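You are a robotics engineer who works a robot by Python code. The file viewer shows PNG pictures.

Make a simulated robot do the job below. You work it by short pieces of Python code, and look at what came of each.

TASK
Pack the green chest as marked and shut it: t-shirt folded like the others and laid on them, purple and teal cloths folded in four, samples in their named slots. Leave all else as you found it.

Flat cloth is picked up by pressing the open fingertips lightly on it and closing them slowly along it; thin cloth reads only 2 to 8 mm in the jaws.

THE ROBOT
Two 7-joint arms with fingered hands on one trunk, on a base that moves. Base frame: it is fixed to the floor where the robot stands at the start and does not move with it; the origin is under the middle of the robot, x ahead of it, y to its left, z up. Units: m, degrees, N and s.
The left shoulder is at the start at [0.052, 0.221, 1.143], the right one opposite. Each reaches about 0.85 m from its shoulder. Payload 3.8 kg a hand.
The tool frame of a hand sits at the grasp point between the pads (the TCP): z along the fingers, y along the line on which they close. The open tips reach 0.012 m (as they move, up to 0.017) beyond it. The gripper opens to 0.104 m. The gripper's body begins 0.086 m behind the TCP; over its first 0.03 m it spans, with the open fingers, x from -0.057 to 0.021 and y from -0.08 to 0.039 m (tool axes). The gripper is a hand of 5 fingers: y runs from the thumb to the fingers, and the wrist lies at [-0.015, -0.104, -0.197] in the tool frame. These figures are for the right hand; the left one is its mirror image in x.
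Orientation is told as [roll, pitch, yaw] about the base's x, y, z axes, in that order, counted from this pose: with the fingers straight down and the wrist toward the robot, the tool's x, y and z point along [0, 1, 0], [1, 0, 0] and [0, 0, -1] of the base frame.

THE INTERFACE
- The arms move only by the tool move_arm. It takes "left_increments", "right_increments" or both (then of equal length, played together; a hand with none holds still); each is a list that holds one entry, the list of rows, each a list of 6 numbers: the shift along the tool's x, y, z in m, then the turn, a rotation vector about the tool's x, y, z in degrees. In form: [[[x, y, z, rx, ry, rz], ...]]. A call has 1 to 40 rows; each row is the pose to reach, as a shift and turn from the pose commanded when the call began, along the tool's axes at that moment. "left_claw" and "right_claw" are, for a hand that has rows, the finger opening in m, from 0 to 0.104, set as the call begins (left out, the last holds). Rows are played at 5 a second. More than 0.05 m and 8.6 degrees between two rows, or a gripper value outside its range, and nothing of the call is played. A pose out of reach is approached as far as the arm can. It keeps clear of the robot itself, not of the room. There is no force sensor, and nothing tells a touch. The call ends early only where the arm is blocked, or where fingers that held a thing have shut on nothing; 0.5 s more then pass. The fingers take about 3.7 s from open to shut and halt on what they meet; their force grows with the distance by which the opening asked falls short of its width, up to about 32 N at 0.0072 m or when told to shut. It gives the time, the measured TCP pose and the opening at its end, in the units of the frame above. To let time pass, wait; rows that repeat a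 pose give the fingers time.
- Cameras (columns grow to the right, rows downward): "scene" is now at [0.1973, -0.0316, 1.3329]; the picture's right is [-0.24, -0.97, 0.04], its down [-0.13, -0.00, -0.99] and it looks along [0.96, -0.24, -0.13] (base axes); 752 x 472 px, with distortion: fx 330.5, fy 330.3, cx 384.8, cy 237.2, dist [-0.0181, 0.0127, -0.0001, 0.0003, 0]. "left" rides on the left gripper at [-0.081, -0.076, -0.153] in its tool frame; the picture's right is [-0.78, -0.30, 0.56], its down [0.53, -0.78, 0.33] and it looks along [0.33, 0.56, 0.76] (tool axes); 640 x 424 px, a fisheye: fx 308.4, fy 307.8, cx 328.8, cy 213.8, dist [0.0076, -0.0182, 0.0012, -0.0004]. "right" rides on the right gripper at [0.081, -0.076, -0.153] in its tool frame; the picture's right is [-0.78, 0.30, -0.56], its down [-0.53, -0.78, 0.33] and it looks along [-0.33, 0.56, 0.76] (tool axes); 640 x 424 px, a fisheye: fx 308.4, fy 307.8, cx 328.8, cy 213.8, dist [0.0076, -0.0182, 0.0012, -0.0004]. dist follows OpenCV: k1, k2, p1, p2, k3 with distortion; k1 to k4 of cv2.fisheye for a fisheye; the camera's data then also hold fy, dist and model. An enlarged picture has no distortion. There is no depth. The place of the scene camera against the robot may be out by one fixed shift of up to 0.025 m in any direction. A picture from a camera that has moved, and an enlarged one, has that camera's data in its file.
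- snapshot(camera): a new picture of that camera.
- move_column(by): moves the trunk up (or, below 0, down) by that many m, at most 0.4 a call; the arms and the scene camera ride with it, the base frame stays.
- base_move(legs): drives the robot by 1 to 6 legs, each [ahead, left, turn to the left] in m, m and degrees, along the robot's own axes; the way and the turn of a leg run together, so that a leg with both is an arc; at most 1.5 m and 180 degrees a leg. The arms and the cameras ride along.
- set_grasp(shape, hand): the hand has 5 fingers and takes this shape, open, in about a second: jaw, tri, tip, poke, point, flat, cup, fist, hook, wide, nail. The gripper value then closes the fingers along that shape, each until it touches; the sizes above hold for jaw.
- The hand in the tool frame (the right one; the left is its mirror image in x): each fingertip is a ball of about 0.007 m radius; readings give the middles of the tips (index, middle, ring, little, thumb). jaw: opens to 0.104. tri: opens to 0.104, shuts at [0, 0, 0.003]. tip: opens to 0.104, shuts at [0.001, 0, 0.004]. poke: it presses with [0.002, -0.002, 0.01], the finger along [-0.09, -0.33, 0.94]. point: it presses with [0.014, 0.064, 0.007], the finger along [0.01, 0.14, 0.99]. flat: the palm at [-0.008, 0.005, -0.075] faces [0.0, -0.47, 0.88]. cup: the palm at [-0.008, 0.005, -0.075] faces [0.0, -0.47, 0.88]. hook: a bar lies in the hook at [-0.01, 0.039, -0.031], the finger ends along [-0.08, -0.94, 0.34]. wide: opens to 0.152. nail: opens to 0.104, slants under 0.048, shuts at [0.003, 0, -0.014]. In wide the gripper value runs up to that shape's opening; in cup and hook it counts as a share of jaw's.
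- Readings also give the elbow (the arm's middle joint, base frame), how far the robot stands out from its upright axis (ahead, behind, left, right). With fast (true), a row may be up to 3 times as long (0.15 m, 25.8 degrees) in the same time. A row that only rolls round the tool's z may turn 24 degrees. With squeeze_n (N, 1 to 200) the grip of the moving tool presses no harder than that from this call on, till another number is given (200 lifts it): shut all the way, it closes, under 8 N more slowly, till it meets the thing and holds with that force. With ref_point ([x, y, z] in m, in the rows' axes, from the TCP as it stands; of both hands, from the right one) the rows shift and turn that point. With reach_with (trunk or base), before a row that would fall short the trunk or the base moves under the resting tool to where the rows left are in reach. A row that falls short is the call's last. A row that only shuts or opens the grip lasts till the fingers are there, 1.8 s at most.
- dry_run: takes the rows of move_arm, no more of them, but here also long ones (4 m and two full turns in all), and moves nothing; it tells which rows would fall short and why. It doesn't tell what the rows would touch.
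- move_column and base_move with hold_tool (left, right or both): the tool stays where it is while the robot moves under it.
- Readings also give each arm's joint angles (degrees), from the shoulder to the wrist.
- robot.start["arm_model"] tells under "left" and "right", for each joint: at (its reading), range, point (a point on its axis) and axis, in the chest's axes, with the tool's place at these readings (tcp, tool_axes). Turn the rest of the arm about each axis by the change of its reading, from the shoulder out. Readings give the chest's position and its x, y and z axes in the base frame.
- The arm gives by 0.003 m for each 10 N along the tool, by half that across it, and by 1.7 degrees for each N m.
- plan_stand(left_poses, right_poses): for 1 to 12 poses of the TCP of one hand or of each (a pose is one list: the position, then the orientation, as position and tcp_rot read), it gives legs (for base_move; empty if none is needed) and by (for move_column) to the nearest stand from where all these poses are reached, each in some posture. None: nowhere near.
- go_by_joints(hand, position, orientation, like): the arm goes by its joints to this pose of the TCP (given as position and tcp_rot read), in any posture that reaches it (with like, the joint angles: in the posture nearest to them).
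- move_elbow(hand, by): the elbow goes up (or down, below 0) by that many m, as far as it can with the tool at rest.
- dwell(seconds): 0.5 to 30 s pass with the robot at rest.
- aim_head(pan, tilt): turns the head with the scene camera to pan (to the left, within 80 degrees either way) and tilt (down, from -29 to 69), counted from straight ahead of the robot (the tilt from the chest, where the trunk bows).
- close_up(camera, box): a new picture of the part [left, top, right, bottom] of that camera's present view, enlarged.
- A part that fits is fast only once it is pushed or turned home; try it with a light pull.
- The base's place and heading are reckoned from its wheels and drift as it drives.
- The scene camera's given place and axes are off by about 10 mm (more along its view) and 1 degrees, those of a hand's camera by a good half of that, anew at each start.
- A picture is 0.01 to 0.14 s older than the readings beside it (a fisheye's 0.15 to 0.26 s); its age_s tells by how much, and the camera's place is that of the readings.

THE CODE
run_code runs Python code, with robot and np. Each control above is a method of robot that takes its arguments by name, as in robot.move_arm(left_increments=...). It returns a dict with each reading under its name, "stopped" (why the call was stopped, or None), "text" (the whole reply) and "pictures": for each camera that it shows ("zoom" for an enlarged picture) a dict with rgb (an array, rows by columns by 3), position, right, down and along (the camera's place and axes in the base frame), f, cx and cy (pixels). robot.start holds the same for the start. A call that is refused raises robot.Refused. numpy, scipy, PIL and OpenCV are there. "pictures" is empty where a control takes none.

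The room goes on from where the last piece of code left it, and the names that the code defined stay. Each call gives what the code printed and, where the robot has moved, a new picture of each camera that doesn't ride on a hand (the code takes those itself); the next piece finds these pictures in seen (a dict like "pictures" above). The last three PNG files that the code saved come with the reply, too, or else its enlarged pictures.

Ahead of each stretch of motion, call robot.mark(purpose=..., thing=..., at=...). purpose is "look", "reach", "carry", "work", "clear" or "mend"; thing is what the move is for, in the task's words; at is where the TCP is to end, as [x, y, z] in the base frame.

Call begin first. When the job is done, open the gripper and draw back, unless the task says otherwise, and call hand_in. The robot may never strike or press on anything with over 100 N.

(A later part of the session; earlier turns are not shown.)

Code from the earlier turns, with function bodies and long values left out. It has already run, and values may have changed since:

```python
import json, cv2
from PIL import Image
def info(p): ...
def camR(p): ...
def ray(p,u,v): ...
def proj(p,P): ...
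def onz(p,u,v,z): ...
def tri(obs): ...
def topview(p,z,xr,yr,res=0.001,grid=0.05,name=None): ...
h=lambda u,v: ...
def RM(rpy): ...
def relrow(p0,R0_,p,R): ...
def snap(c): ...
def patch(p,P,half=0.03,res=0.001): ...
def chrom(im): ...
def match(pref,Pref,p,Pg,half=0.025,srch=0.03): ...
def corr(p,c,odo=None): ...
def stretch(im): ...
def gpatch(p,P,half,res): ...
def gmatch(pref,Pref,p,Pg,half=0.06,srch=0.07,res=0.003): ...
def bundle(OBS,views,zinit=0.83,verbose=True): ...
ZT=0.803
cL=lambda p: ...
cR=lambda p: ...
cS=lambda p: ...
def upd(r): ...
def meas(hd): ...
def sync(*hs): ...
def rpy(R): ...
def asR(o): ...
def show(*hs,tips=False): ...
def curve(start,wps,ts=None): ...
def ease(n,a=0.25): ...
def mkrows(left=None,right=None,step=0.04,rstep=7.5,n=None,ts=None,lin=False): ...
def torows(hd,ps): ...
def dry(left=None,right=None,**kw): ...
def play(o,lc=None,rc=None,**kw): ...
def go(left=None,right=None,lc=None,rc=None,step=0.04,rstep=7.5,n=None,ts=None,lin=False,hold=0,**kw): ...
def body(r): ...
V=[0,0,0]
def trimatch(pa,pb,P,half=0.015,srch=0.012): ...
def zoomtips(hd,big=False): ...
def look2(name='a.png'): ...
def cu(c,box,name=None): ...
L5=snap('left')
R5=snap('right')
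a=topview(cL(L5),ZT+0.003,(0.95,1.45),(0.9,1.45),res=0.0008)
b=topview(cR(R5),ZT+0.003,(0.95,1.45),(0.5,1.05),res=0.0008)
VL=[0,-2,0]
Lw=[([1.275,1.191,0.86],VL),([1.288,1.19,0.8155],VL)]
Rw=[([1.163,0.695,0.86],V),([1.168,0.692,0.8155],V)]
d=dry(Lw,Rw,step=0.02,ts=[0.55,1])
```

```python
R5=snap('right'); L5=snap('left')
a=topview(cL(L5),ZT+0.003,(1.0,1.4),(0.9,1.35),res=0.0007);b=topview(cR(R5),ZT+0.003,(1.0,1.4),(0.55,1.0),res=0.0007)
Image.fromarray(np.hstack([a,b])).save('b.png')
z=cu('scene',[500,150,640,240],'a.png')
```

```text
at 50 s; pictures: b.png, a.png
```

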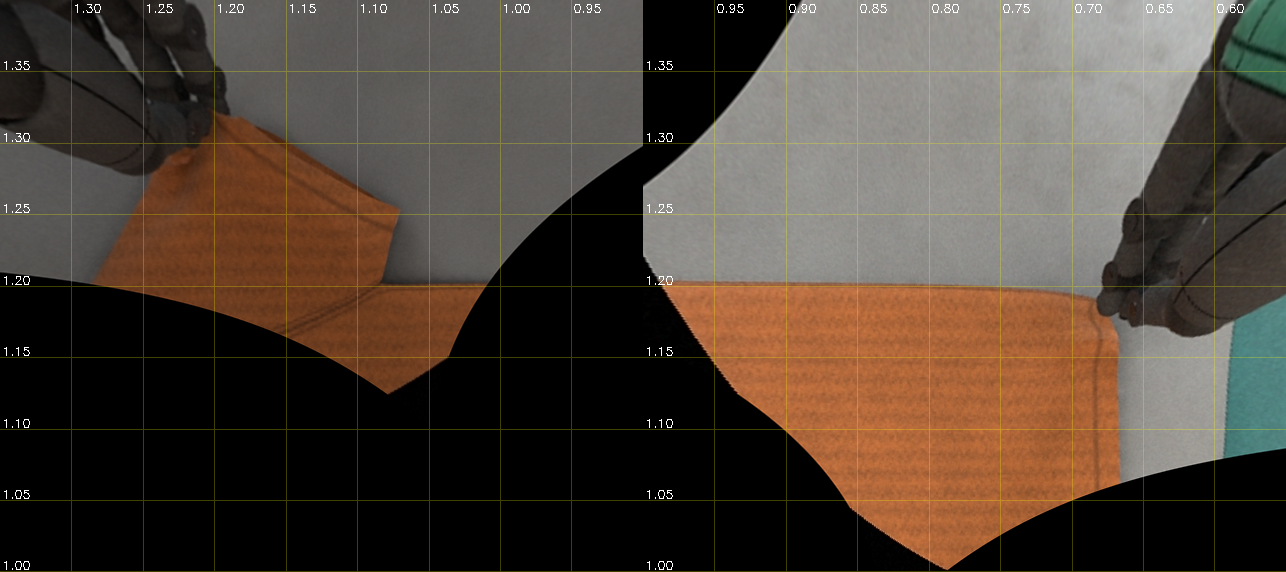

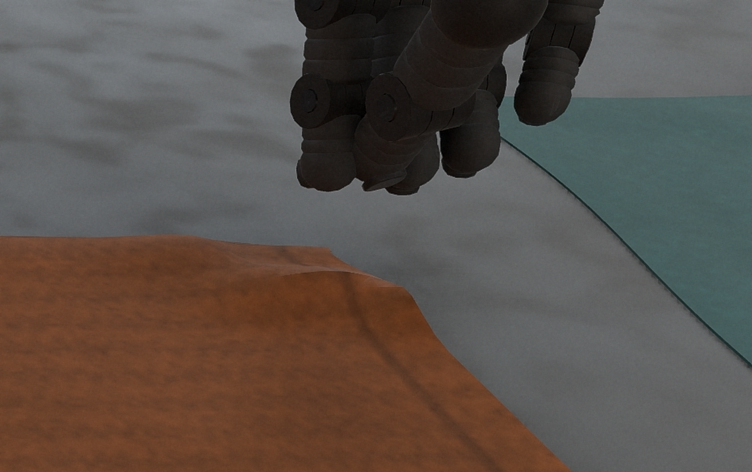

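```python
robot.mark(purpose="mend", thing="t-shirt hem corner", at=[1.164,0.703,0.815])
go(right=[([1.164,0.703,0.845],V)],n=1,rc=0.038,hold=5)
go(right=[([1.164,0.703,0.815],V)],step=0.01); show('right',tips=True)
z1=zoomtips('right')
go(right=[([1.146,0.703,0.8145],V)],n=7,lin=True,rc=0,hold=2,squeeze_n=12); show('right',tips=True)
z2=zoomtips('right')
go(right=[([1.14,0.703,0.84],V)],step=0.01); show('right',tips=True)
z3=zoomtips('right')
Image.fromarray(np.hstack([z1['rgb'],z2['rgb'],z3['rgb']])).save('a.png')
```

```text
right [1.1642 0.7025 0.8165] [0.1 0.  0.2] w 0.0386 err mm [ 0.2 -0.5  1.5] J [109.3, 47.3, -67.1, 86.3, -117.3, 78.0, -144.0] elb [0.794, 0.52, 0.9151]
   tips [[0.0058, 0.0259, 0.0043], [-0.0117, 0.0264, 0.0041], [-0.0275, 0.0273, 0.0012], [-0.043, 0.0282, -0.0122], [0.0003, -0.027, 0.0028]]
right [1.147  0.703  0.8177] [ 0.1 -0.2  0.2] w 0.0 err mm [1.  0.  3.2] J [108.7, 50.2, -66.6, 91.5, -117.1, 78.9, -141.8] elb [0.7839, 0.5092, 0.9137]
   tips [[0.0061, 0.0048, 0.0048], [-0.0112, 0.0042, 0.0051], [-0.0275, -0.0016, 0.0001], [-0.0428, 0.0022, -0.0119], [0.0002, -0.0099, 0.0033]]
right [1.1403 0.7027 0.8396] [0.  0.1 0.2] w 0.0 err mm [ 0.3 -0.3 -0.4] J [110.8, 50.2, -65.6, 91.9, -115.7, 81.8, -142.2] elb [0.7841, 0.5091, 0.922]
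   tips [[0.0081, 0.004, 0.0043], [-0.0119, 0.0037, 0.0061], [-0.0275, -0.0016, 0.0001], [-0.0428, 0.0022, -0.0119], [0.0006, -0.0112, 0.0036]]
at 56 s; pictures: scene, a.png
```

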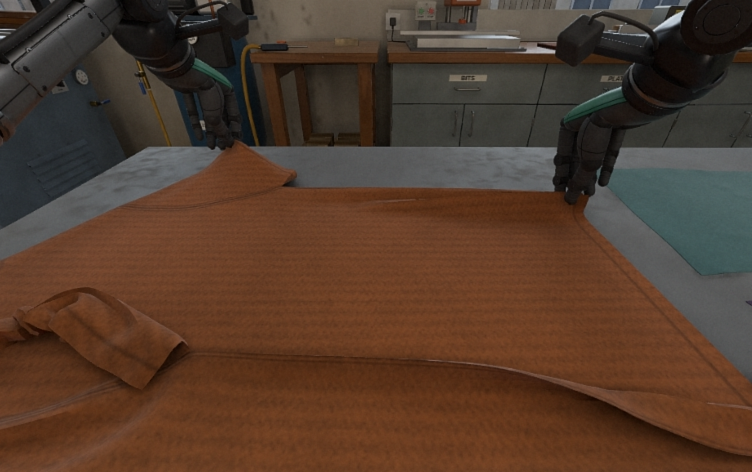

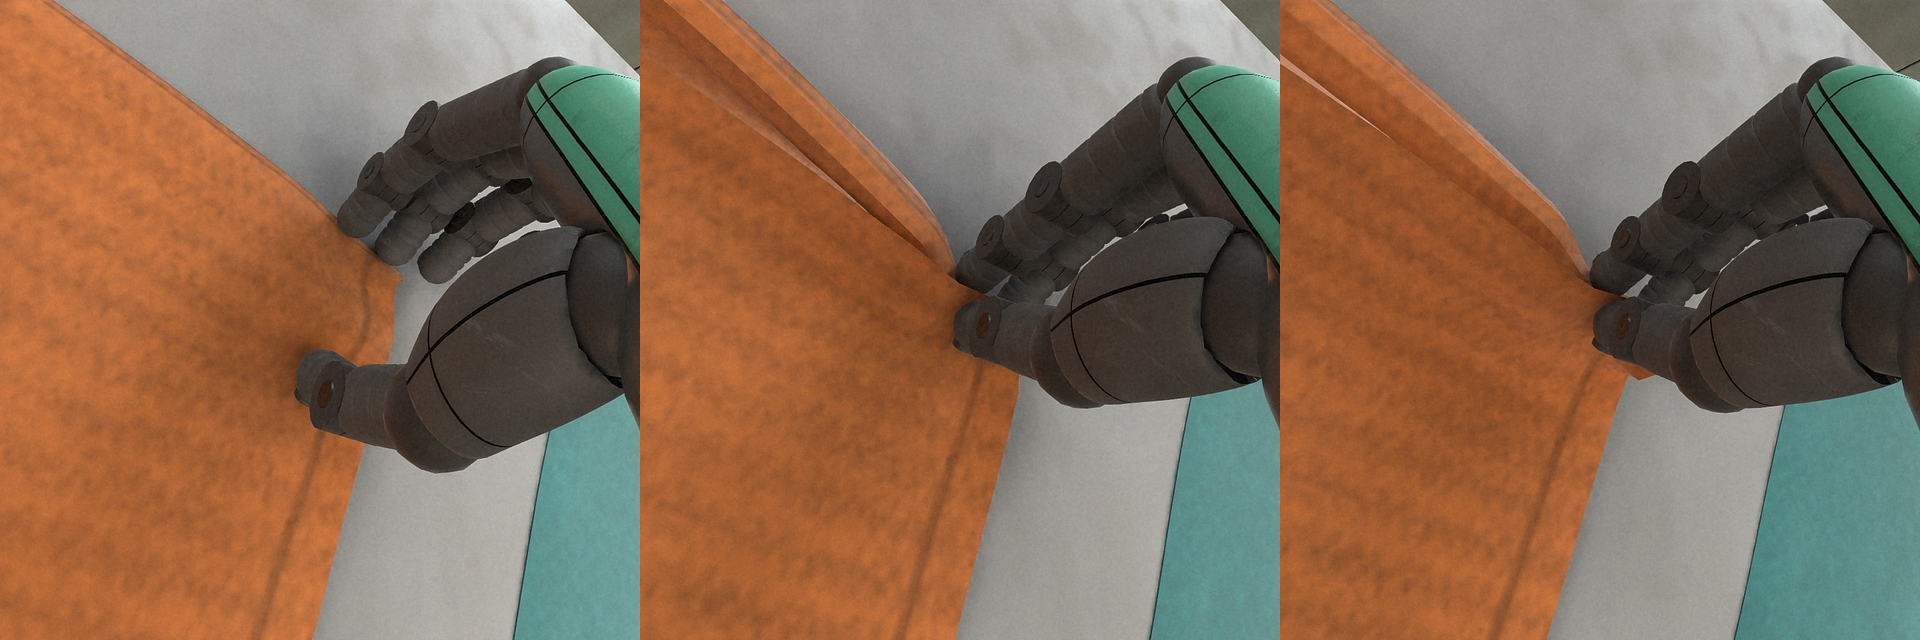

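```python
robot.mark(purpose="work", thing="t-shirt far side", at=[0.916,1.19,0.85])
Lw=[([1.22,1.191,0.935],VL),([1.15,1.192,0.972],V),([1.085,1.192,0.98],V),([1.0,1.192,0.955],V),([0.94,1.191,0.90],V),([0.916,1.19,0.848],V)]
Rw=[([1.125,0.702,0.856],V),([1.107,0.701,0.866],V),([1.09,0.701,0.868],V),([1.07,0.701,0.86],V),([1.056,0.702,0.845],V),([1.05,0.703,0.83],V)]
ts=[0.2,0.36,0.5,0.68,0.86,1.0]
d=dry(Lw,Rw,step=0.025,ts=ts); print(d)
if d[1]==['every row is in reach']:
    go(Lw,Rw,step=0.025,ts=ts); show()
    L4=snap('left');R4=snap('right')
    Image.fromarray(np.hstack([L4['rgb'],R4['rgb']])).save('a.png')
    a=topview(cL(L4),ZT+0.008,(0.75,1.25),(0.9,1.45),res=0.0008);b=topview(cR(R4),ZT+0.008,(0.75,1.25),(0.55,1.1),res=0.0008)
    Image.fromarray(np.hstack([a,b])).save('b.png')
```

```text
(26, ['every row is in reach'])
left [0.9163 1.1901 0.8476] [0.  0.2 0. ] w 0.0 err mm [ 0.3  0.1 -0.4] J [90.8, 85.2, -38.3, 140.0, 79.9, -87.1, 52.8] elb [0.622, 1.4479, 0.9311]
right [1.0506 0.7029 0.8301] [0.  0.  0.3] w 0.0 err mm [ 0.6 -0.1  0.1] J [107.1, 63.9, -63.3, 114.8, -113.1, 84.2, -132.6] elb [0.728, 0.466, 0.919]
at 62 s; pictures: scene, a.png, b.png
```

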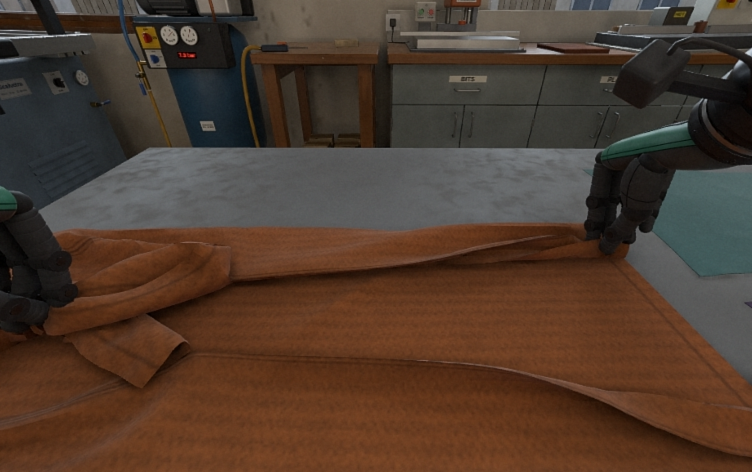

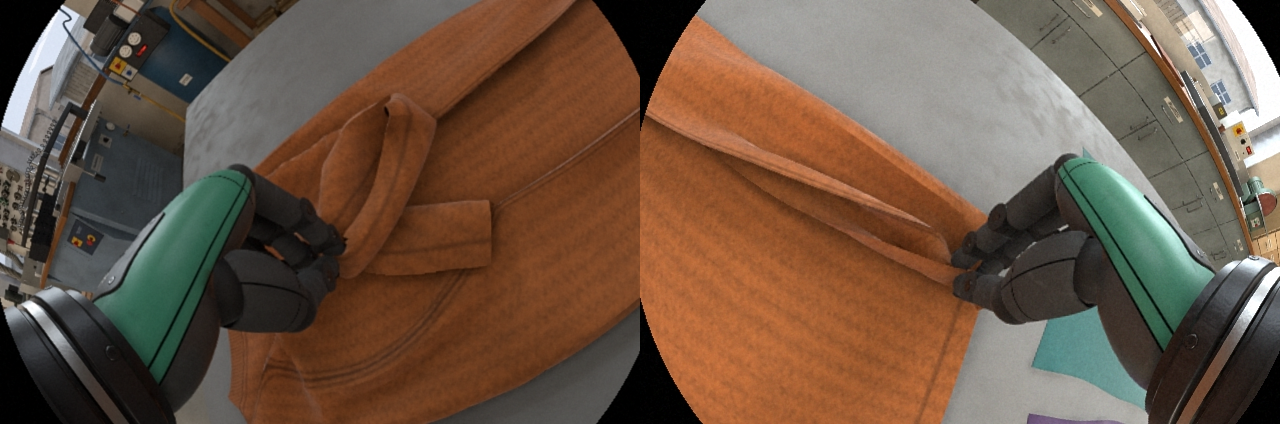

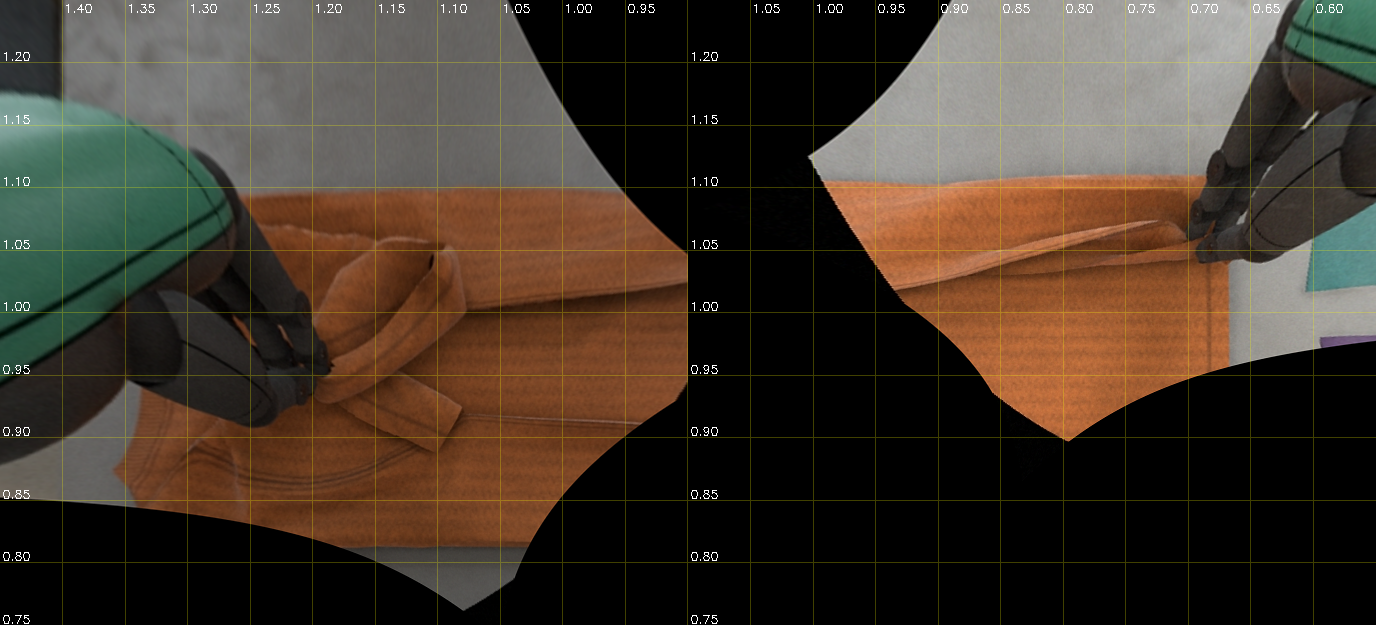

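```python
go([([0.91,1.19,0.846],V)],[([1.03,0.70,0.828],V)],n=3)
robot.mark(purpose="clear", thing="t-shirt far side", at=[0.9,1.19,0.95])
go([([0.893,1.19,0.848],V)],[([1.012,0.70,0.83],V)],n=7,lin=True,lc=0.04,rc=0.04)
go([([0.888,1.19,0.88],V),([0.90,1.18,0.92],V)],[([1.005,0.70,0.865],V),([0.99,0.70,0.92],V)],step=0.025); show()
body(robot.move_column(by=0.15)); show()
upd(robot.aim_head(pan=0,tilt=35))
S6=snap('scene');L6=snap('left');R6=snap('right')
topview(cS(S6),ZT+0.01,(0.7,1.25),(0.55,1.45),res=0.0008,name='a.png')
Image.fromarray(np.hstack([L6['rgb'],R6['rgb']])).save('b.png')
```

```text
left [0.9001 1.1798 0.9201] [0.1 0.2 0. ] w 0.0403 err mm [ 0.1 -0.2  0.1] J [101.0, 73.4, -32.1, 134.8, 86.2, -104.6, 53.8] elb [0.675, 1.4341, 0.9271]
right [0.9901 0.6999 0.9195] [0.  0.  0.3] w 0.0403 err mm [ 0.1 -0.1 -0.5] J [115.3, 65.8, -54.7, 119.4, -102.2, 97.5, -131.8] elb [0.7181, 0.4599, 0.944]
base [0.4446, 0.9344, 0.2] chest [0.468, 0.9368, 1.1182] bow 10.5 travel [-0.192, 0.264] out [0.61, 0.38, 0.55, 0.53]
left [0.9015 1.1801 1.0678] [ 0.1  0.  -0.1] w 0.04 err mm [0. 0. 0.] J [72.6, 62.3, -28.3, 127.0, 69.5, -104.3, 46.9] elb [0.6481, 1.41, 1.0651]
right [0.9915 0.6998 1.0676] [0.  0.1 0. ] w 0.0403 err mm [0. 0. 0.] J [92.9, 58.0, -54.5, 108.5, -112.1, 93.0, -137.1] elb [0.6832, 0.481, 1.1049]
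at 70 s; pictures: scene, a.png, b.png
```

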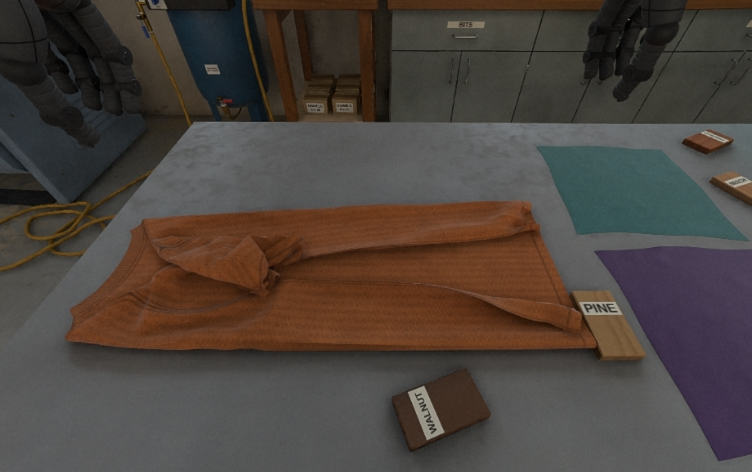

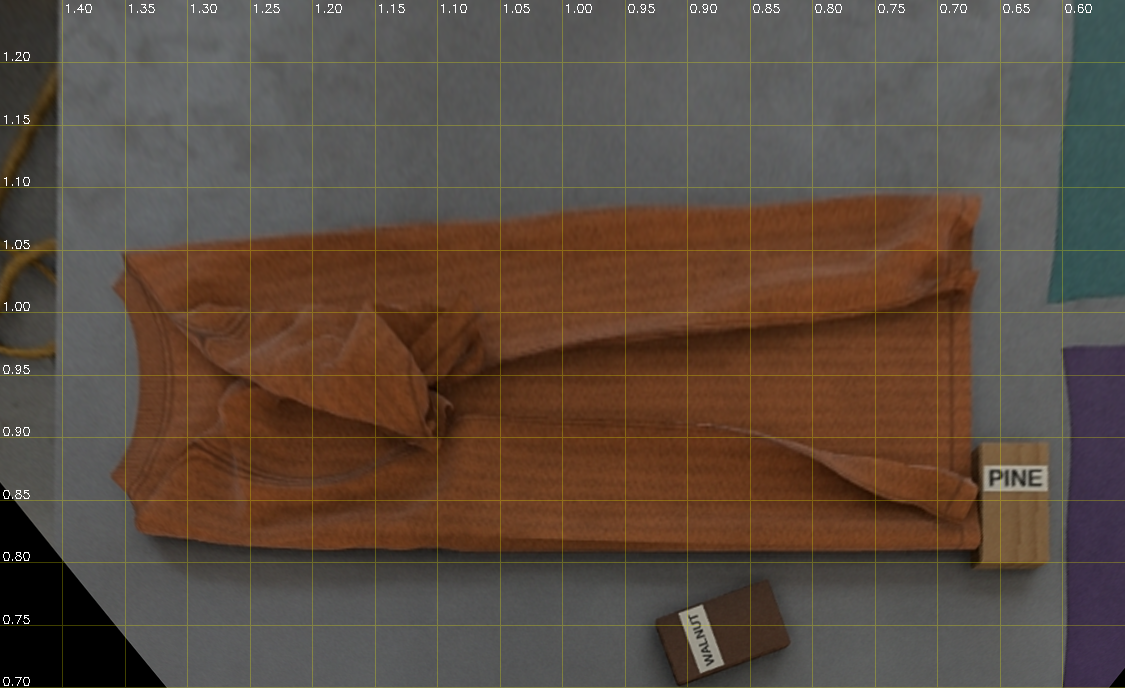

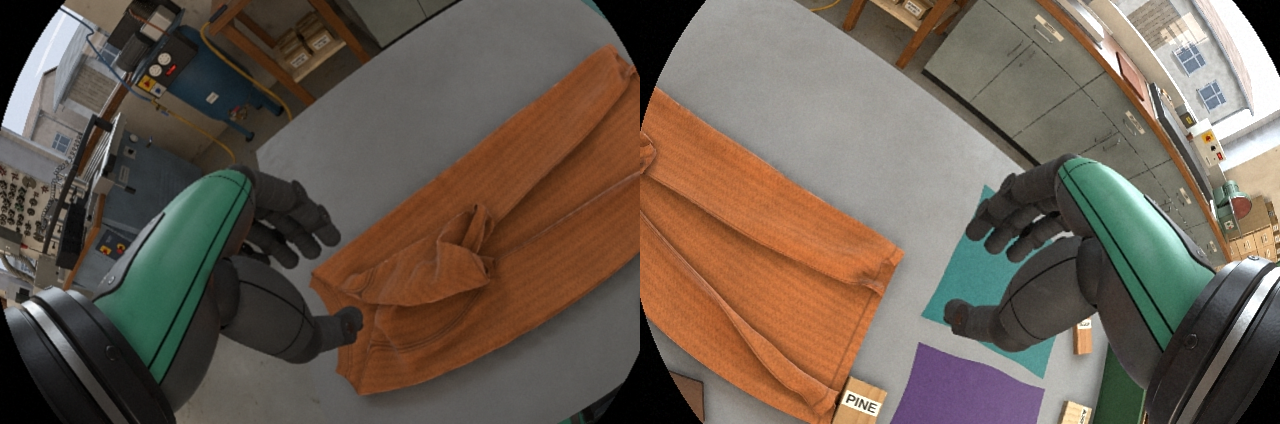

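```python
z1=cu('scene',[110,190,350,340],'a.png'); z2=cu('left',[320,170,530,380],'b.png')
topview(cL(z2),ZT+0.02,(0.78,1.14),(0.98,1.40),res=0.0005,grid=0.02,name='c.png')
```

```text
at 70 s; pictures: a.png, b.png, c.png
```

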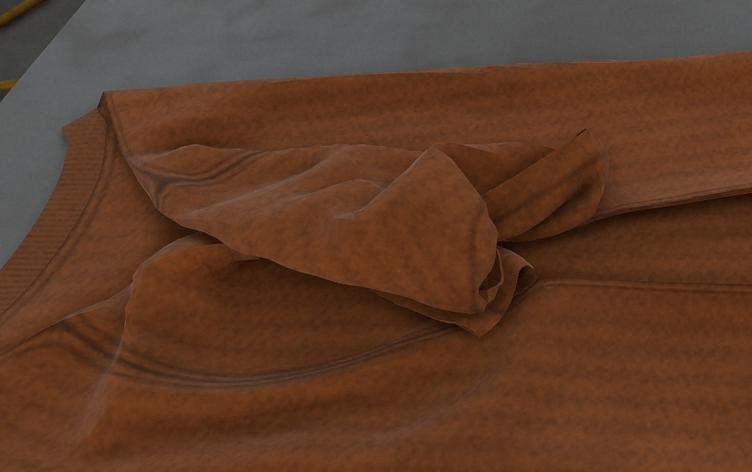

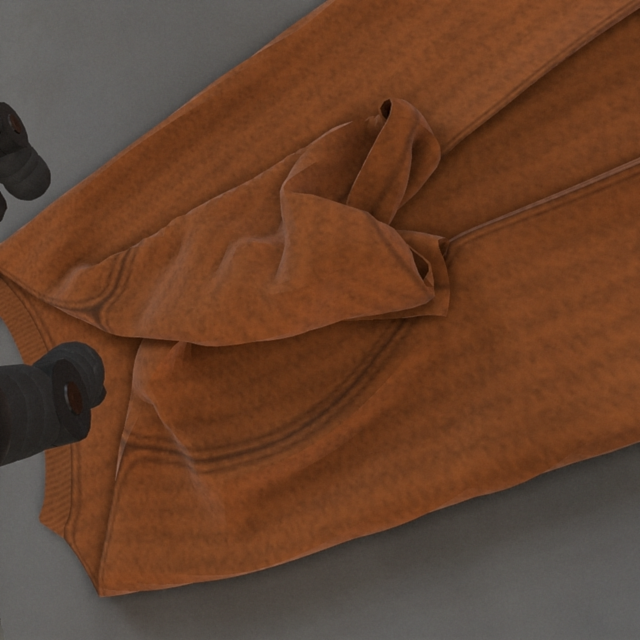

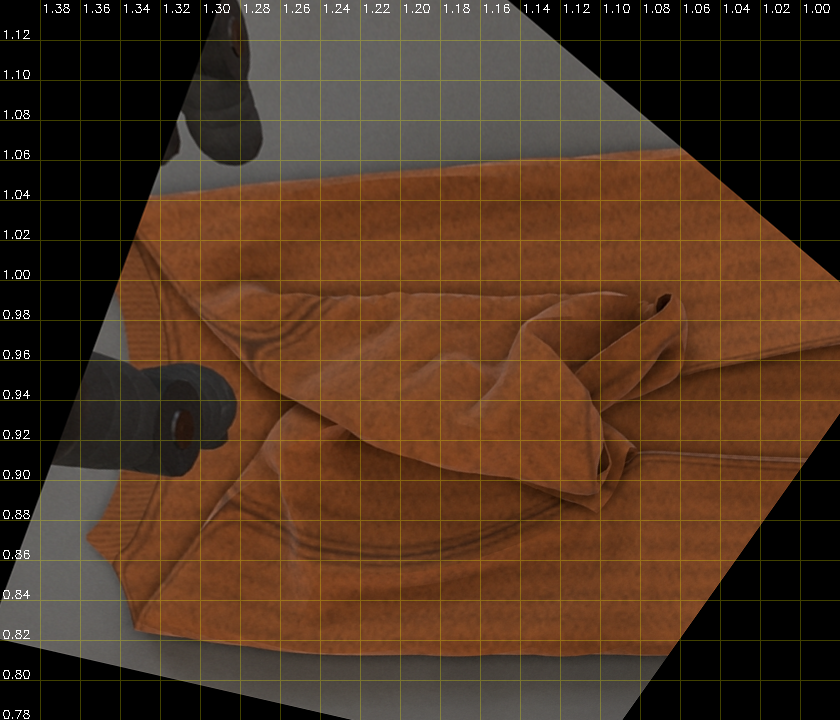

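```python
a,b=cS(z1),cL(z2)
for nm,p,q in [('tip low',(478,312),(433,300)),('peak',(432,149),(283,193)),('inner corner',(585,130),(387,99)),('near cuff corner',(481,336),(449,316)),('near cuff 2',(533,268),(444,238)),('seam',(160,210),(100,331)),('armpit near',(540,281),(452,243)),('cross',(217,241),(185,343))]:
    print(nm,tri([(a,*p),(b,*q)]))
z3=cu('scene',[215,220,325,310],'a.png'); z4=cu('left',[420,195,520,295],'b.png')
```

```text
tip low (array([0.8924, 1.1026, 0.8235]), [0.0001, 0.0001])
peak (array([0.965 , 1.1348, 0.8524]), [0.0001, 0.0001])
inner corner (array([0.9844, 1.067 , 0.8456]), [0.0002, 0.0002])
near cuff corner (array([0.8838, 1.1007, 0.8175]), [0.0001, 0.0001])
near cuff 2 (array([0.9154, 1.0826, 0.8252]), [0.0001, 0.0001])
seam (array([0.9561, 1.2769, 0.8183]), [0.0012, 0.0012])
armpit near (array([0.9132, 1.0806, 0.8181]), [0.0001, 0.0001])
cross (array([0.9216, 1.2234, 0.8383]), [0.0006, 0.0006])
at 70 s; pictures: a.png, b.png
```

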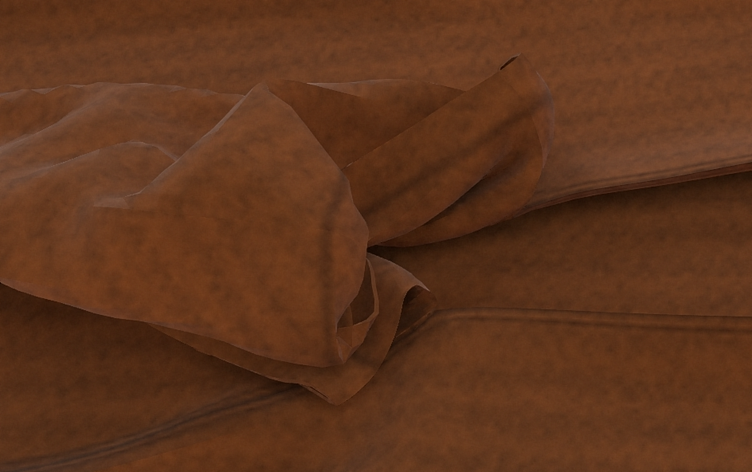

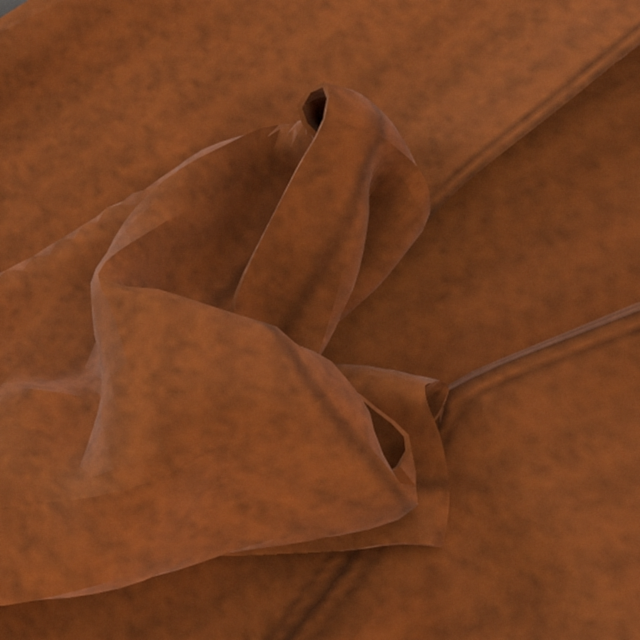

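```python
def heightmap(ps,xr,yr,zr,res=0.0007,dz=0.001,win=0.004,name=None):
    zs=np.arange(zr[0],zr[1],dz); sc=[]; tv=[]
    for z in zs:
        g=[]
        for p in ps:
            t=topview(p,z,xr,yr,res,grid=0); f=np.log(t.astype(np.float32).mean(-1)+5)
            if p is ps[0]: tv.append(t)
            f=cv2.GaussianBlur(f,(0,0),0.8); f=f-cv2.GaussianBlur(f,(0,0),0.003/res); f=np.clip(f,-0.04,0.04); g.append(f)
        bl=lambda a:cv2.GaussianBlur(a,(0,0),win/res)
        s_=0
        for i in range(len(g)):
            for j in range(i): s_=s_+bl(g[i]*g[j])/np.sqrt(bl(g[i]**2)*bl(g[j]**2)+1e-12)
        sc.append(s_/(len(g)*(len(g)-1)/2))
    sc=np.array(sc); k=sc.argmax(0); H=zs[k]; C=sc.max(0)
    ii,jj=np.indices(k.shape); O=np.array(tv)[k,ii,jj]
    if name:
        col=cv2.applyColorMap(np.clip((H-zr[0])/(zr[1]-zr[0])*255,0,255).astype(np.uint8),cv2.COLORMAP_TURBO)[...,::-1].copy(); col[C<0.35]=0
        O2=np.clip(O.astype(float)*1.5,0,255).astype(np.uint8)
        for im in (col,O2):
            for x in np.arange(np.ceil(xr[0]/0.02)*0.02,xr[1],0.02):
                r=int(round((xr[1]-x)/res)); cv2.putText(im,f'{x:.2f}',(2,r+4),0,0.4,(255,255,255),1)
                for y in np.arange(np.ceil(yr[0]/0.02)*0.02,yr[1],0.02):
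                    c=int(round((yr[1]-y)/res)); cv2.circle(im,(c,r),1,(255,255,255),-1)
                    if im is col and r<H.shape[0] and c<H.shape[1] and C[r,c]>0.35: cv2.putText(im,f'{(H[r,c]-ZT)*1000:.0f}',(c+2,r-2),0,0.35,(255,255,255),1)
            for y in np.arange(np.ceil(yr[0]/0.04)*0.04,yr[1],0.04):
                c=int(round((yr[1]-y)/res)); cv2.putText(im,f'{y:.2f}',(c-12,12),0,0.4,(255,255,255),1)
        Image.fromarray(np.hstack([O2,col])).save(name)
    return H,C
H,C=heightmap([cL(z2),cS(z1)],(0.80,1.10),(1.0,1.36),(0.80,0.865),res=0.0005,name='a.png')
```

```text
at 70 s; pictures: a.png
```

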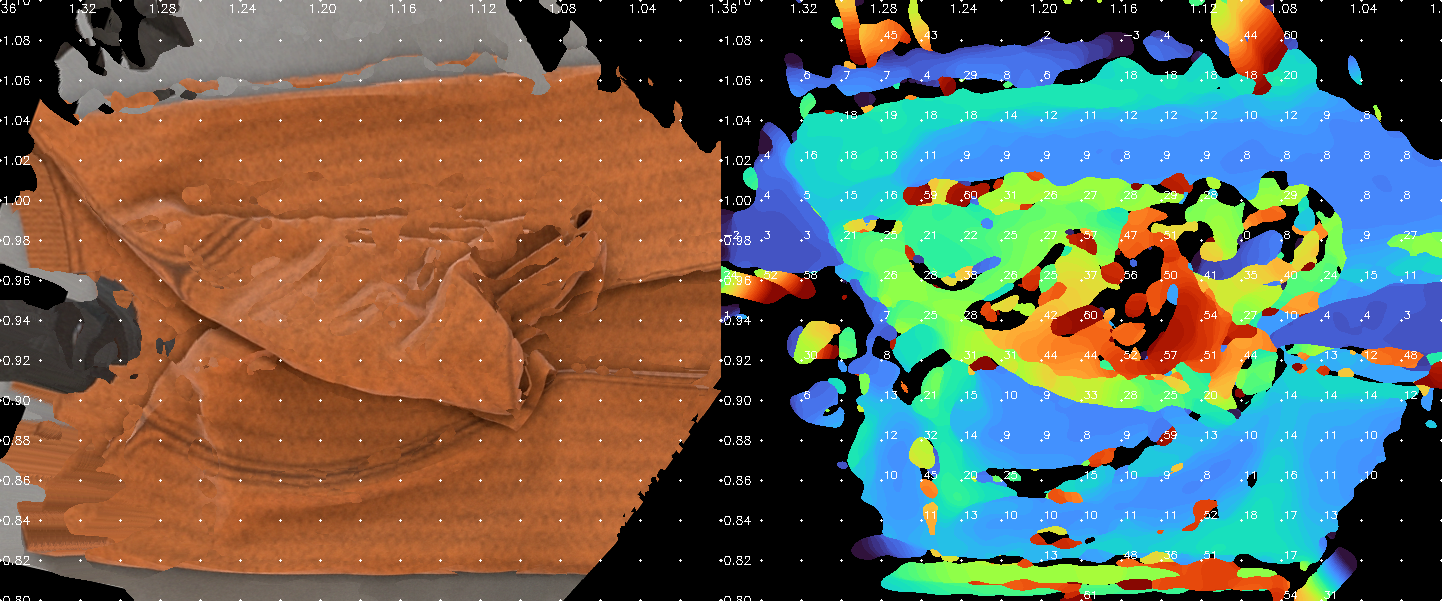

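```python
robot.mark(purpose="mend", thing="t-shirt far sleeve", at=[0.922,1.122,0.841])
Y=[0,0,8]
go(left=[([0.92,1.125,0.92],Y),([0.922,1.122,0.841],Y)],step=0.03,lc=0.044); show('left')
z1=zoomtips('left')
go(left=[([0.922,1.122,0.841],Y)],n=1,hold=3,lc=0,squeeze_n=12); show('left',tips=True)
z2=zoomtips('left')
go(left=[([0.95,1.14,0.90],[0,0,0])],step=0.015); show('left',tips=True)
z3=zoomtips('left')
Image.fromarray(np.hstack([z1['rgb'],z2['rgb'],z3['rgb']])).save('a.png')
```

```text
left [0.9216 1.1209 0.8441] [-0.  -0.2  8.1] w 0.0435 err mm [-0.4 -1.1  3.1] J [51.0, 57.1, -51.0, 129.5, 33.1, -86.8, 66.7] elb [0.6349, 1.3913, 0.9881]
left [0.9215 1.121  0.844 ] [-0.  -0.2  8.1] w 0.0 err mm [-0.5 -1.   3. ] J [51.0, 57.2, -51.0, 129.5, 33.2, -86.8, 66.7] elb [0.6349, 1.3913, 0.9881]
   tips [[-0.0073, 0.0032, 0.0036], [0.0111, 0.0017, 0.0054], [0.0283, 0.0002, 0.0002], [0.0426, 0.0022, -0.0117], [-0.0001, -0.0088, 0.0045]]
left [0.949  1.1396 0.9027] [0.  0.1 0.2] w 0.0 err mm [-1.  -0.4  2.7] J [57.3, 59.0, -44.6, 125.3, 46.4, -84.8, 52.6] elb [0.642, 1.3979, 1.0119]
   tips [[-0.0073, 0.0032, 0.0036], [0.0111, 0.0017, 0.0054], [0.0283, 0.0002, 0.0002], [0.0426, 0.0022, -0.0117], [-0.0001, -0.0088, 0.0045]]
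at 78 s; pictures: scene, a.png
```

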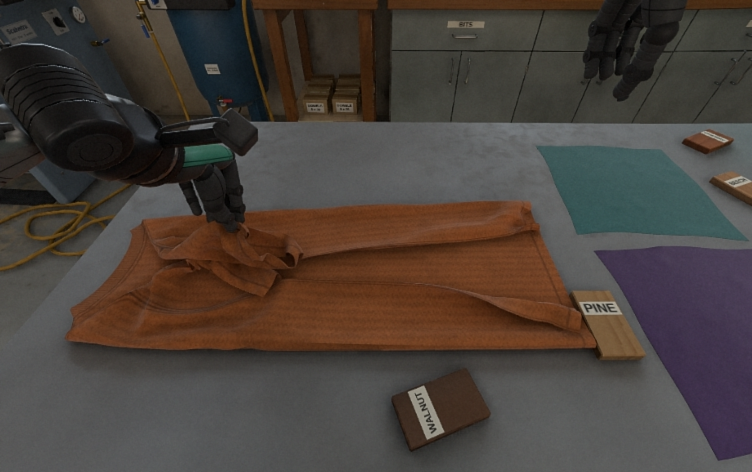

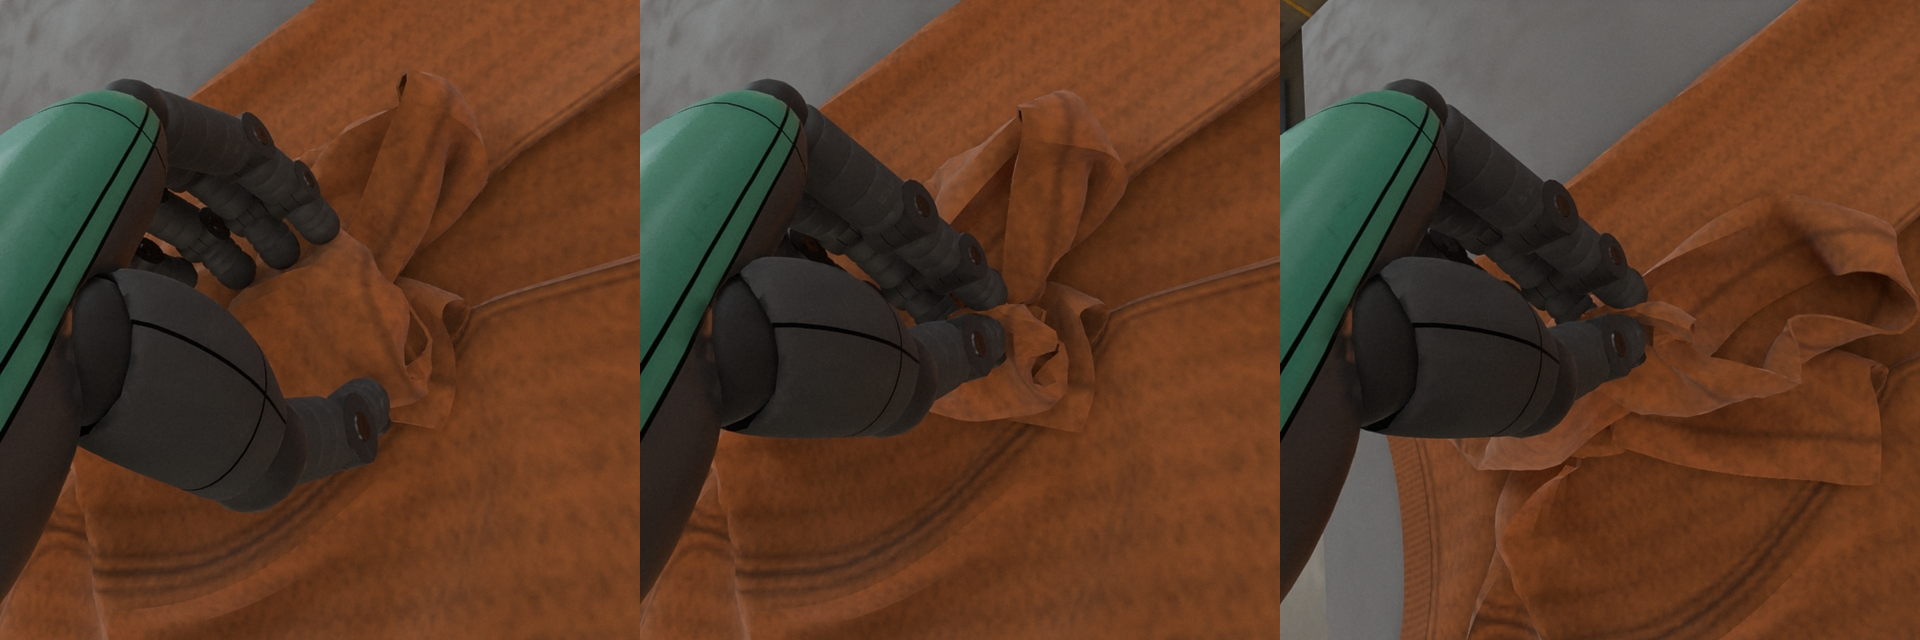

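```python
sync('left')
Y=[0,0,-22]
Lw=[([1.0,1.16,0.955],[0,0,-12]),([1.08,1.172,0.985],Y),([1.15,1.175,0.975],Y)]
d=dry(Lw,step=0.025); print(d)
go(Lw,step=0.025); show('left')
z1=cu('scene',[40,60,440,340],'a.png'); L6=snap('left'); Image.fromarray(L6['rgb']).resize((1280,848)).save('b.png')
```

```text
(12, ['every row is in reach'])
left [1.15   1.1746 0.9752] [ -0.3  -0.1 -22.1] w 0.0 err mm [ 0.  -0.4  0.2] J [83.5, 32.3, -44.2, 62.6, 61.2, -76.5, -4.2] elb [0.7581, 1.2971, 1.0559]
at 85 s; pictures: scene, a.png, b.png
```

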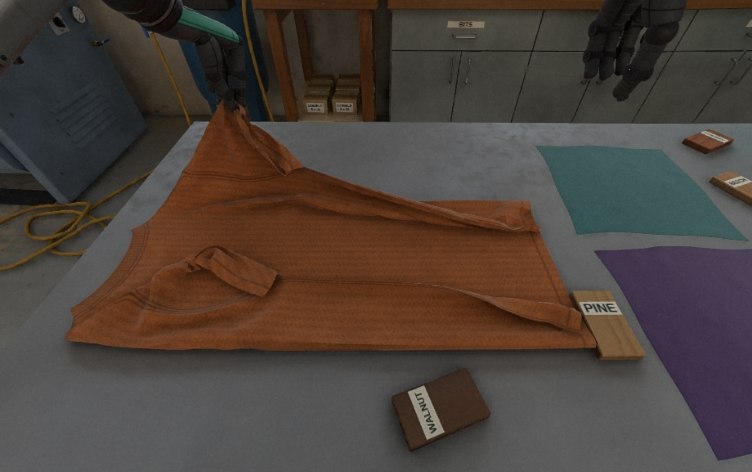

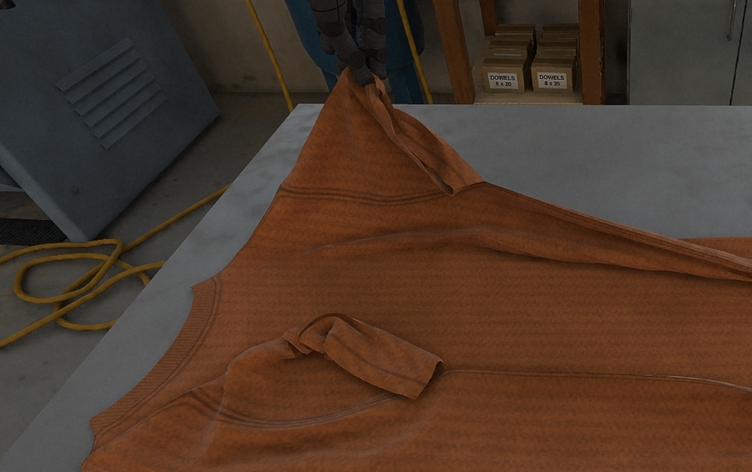

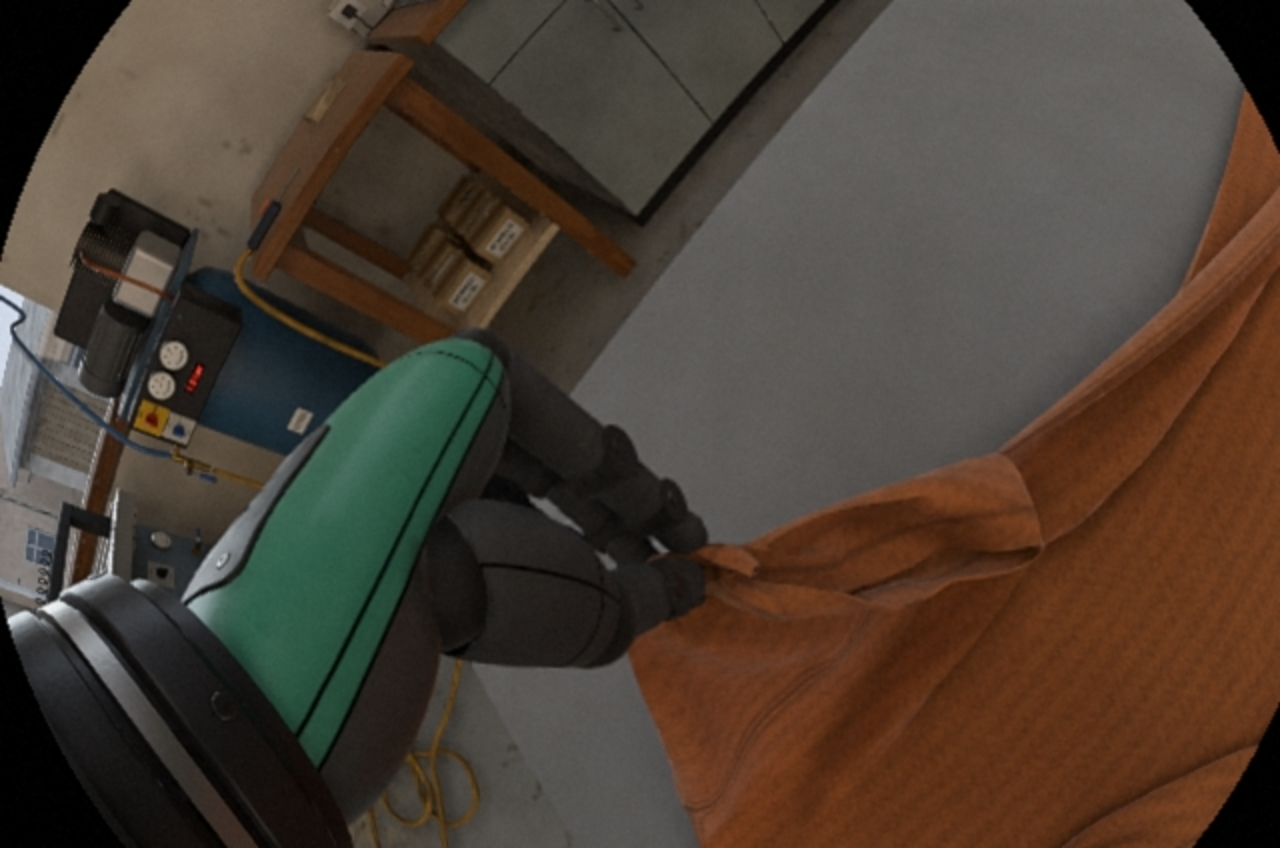

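```python
Lw=[([1.09,1.177,0.978],Y),([1.01,1.18,0.95],Y),([0.955,1.18,0.90],Y),([0.925,1.18,0.852],Y)]
go(Lw,step=0.025); show('left')
S6=snap('scene');L6=snap('left')
a=topview(cS(S6),ZT+0.012,(0.75,1.2),(0.6,1.42),res=0.0008,name='a.png'); Image.fromarray(L6['rgb']).resize((1280,848)).save('b.png')
topview(cL(L6),ZT+0.012,(0.75,1.2),(0.9,1.42),res=0.0008,name='c.png')
```

```text
left [0.9246 1.1799 0.8517] [ -0.2   0.  -21.9] w 0.0 err mm [-0.4 -0.1 -0.3] J [43.2, 75.4, -39.9, 124.6, 61.7, -57.5, 25.2] elb [0.574, 1.436, 1.046]
at 89 s; pictures: scene, a.png, b.png, c.png
```

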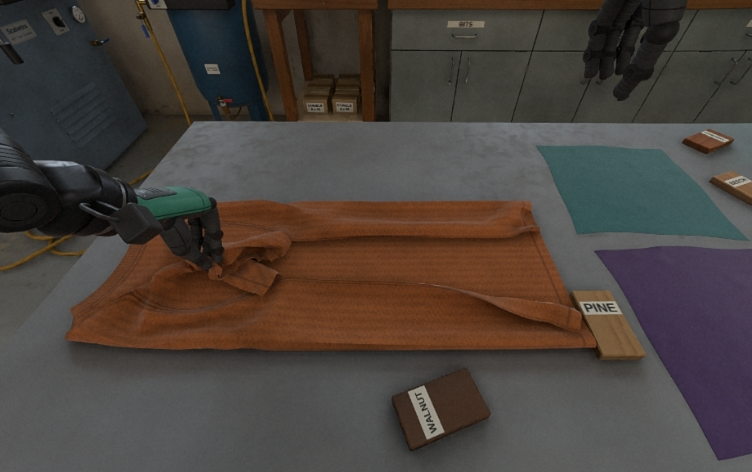

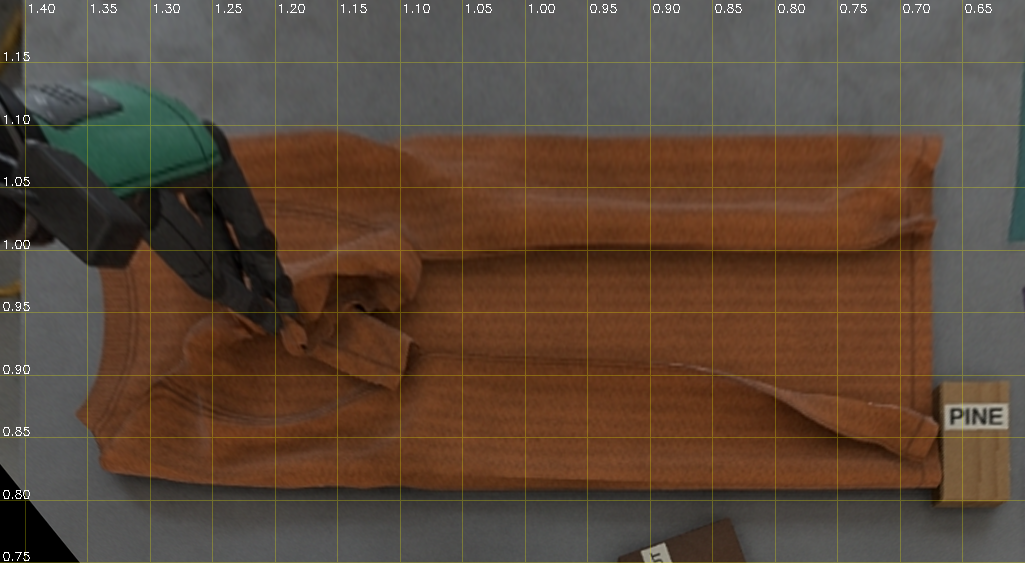

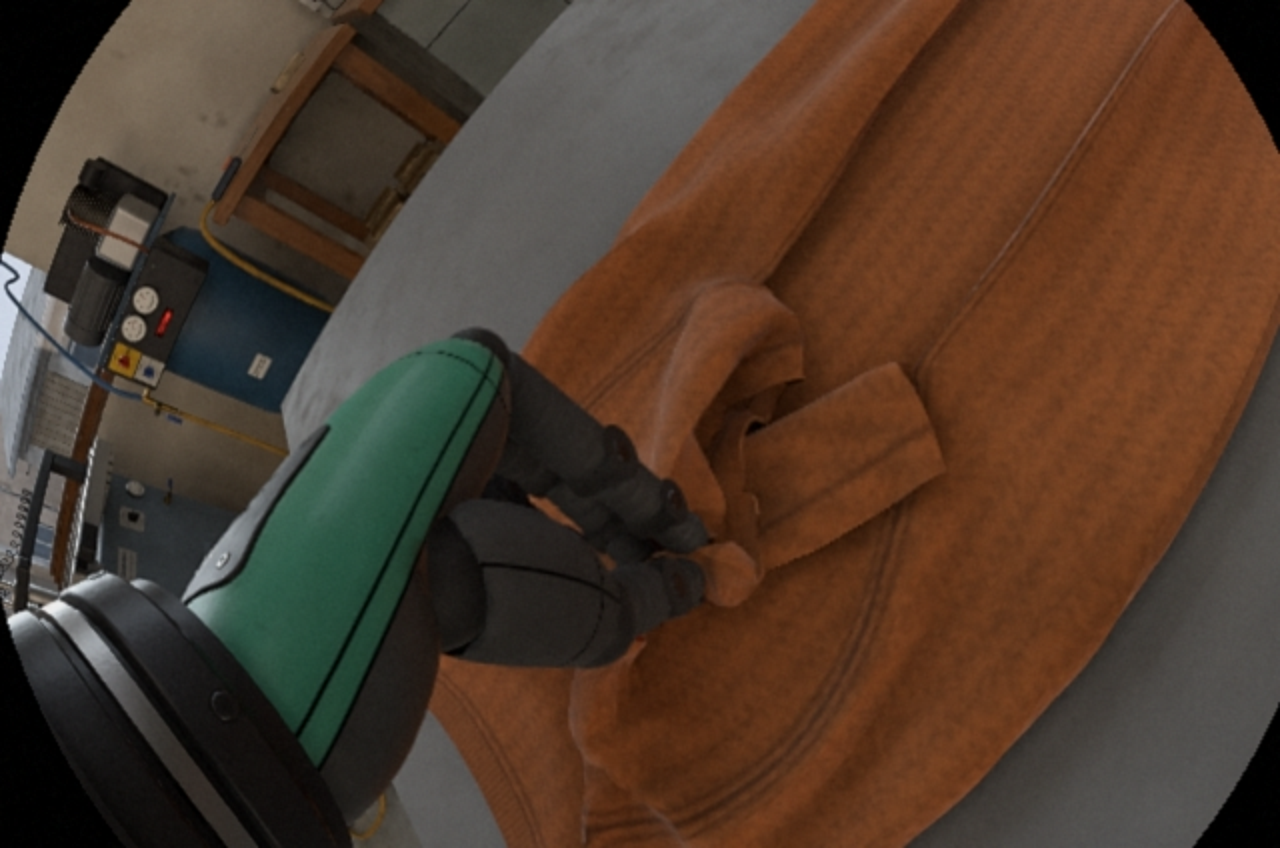

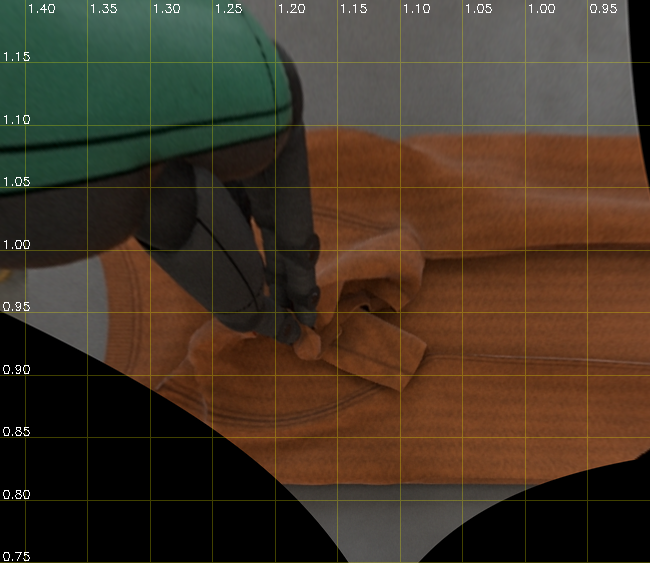

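```python
go([([0.912,1.183,0.843],Y)],n=3)
robot.mark(purpose="clear", thing="t-shirt far sleeve", at=[0.9,1.19,0.885])
go([([0.90,1.188,0.846],Y)],n=9,lin=True,lc=0.055)
z1=zoomtips('left')
go([([0.897,1.19,0.885],Y)],step=0.015); z2=zoomtips('left')
Image.fromarray(np.hstack([z1['rgb'],z2['rgb']])).save('a.png')
z=cu('scene',[110,170,350,320],'b.png')
```

```text
at 94 s; pictures: scene, a.png, b.png
```

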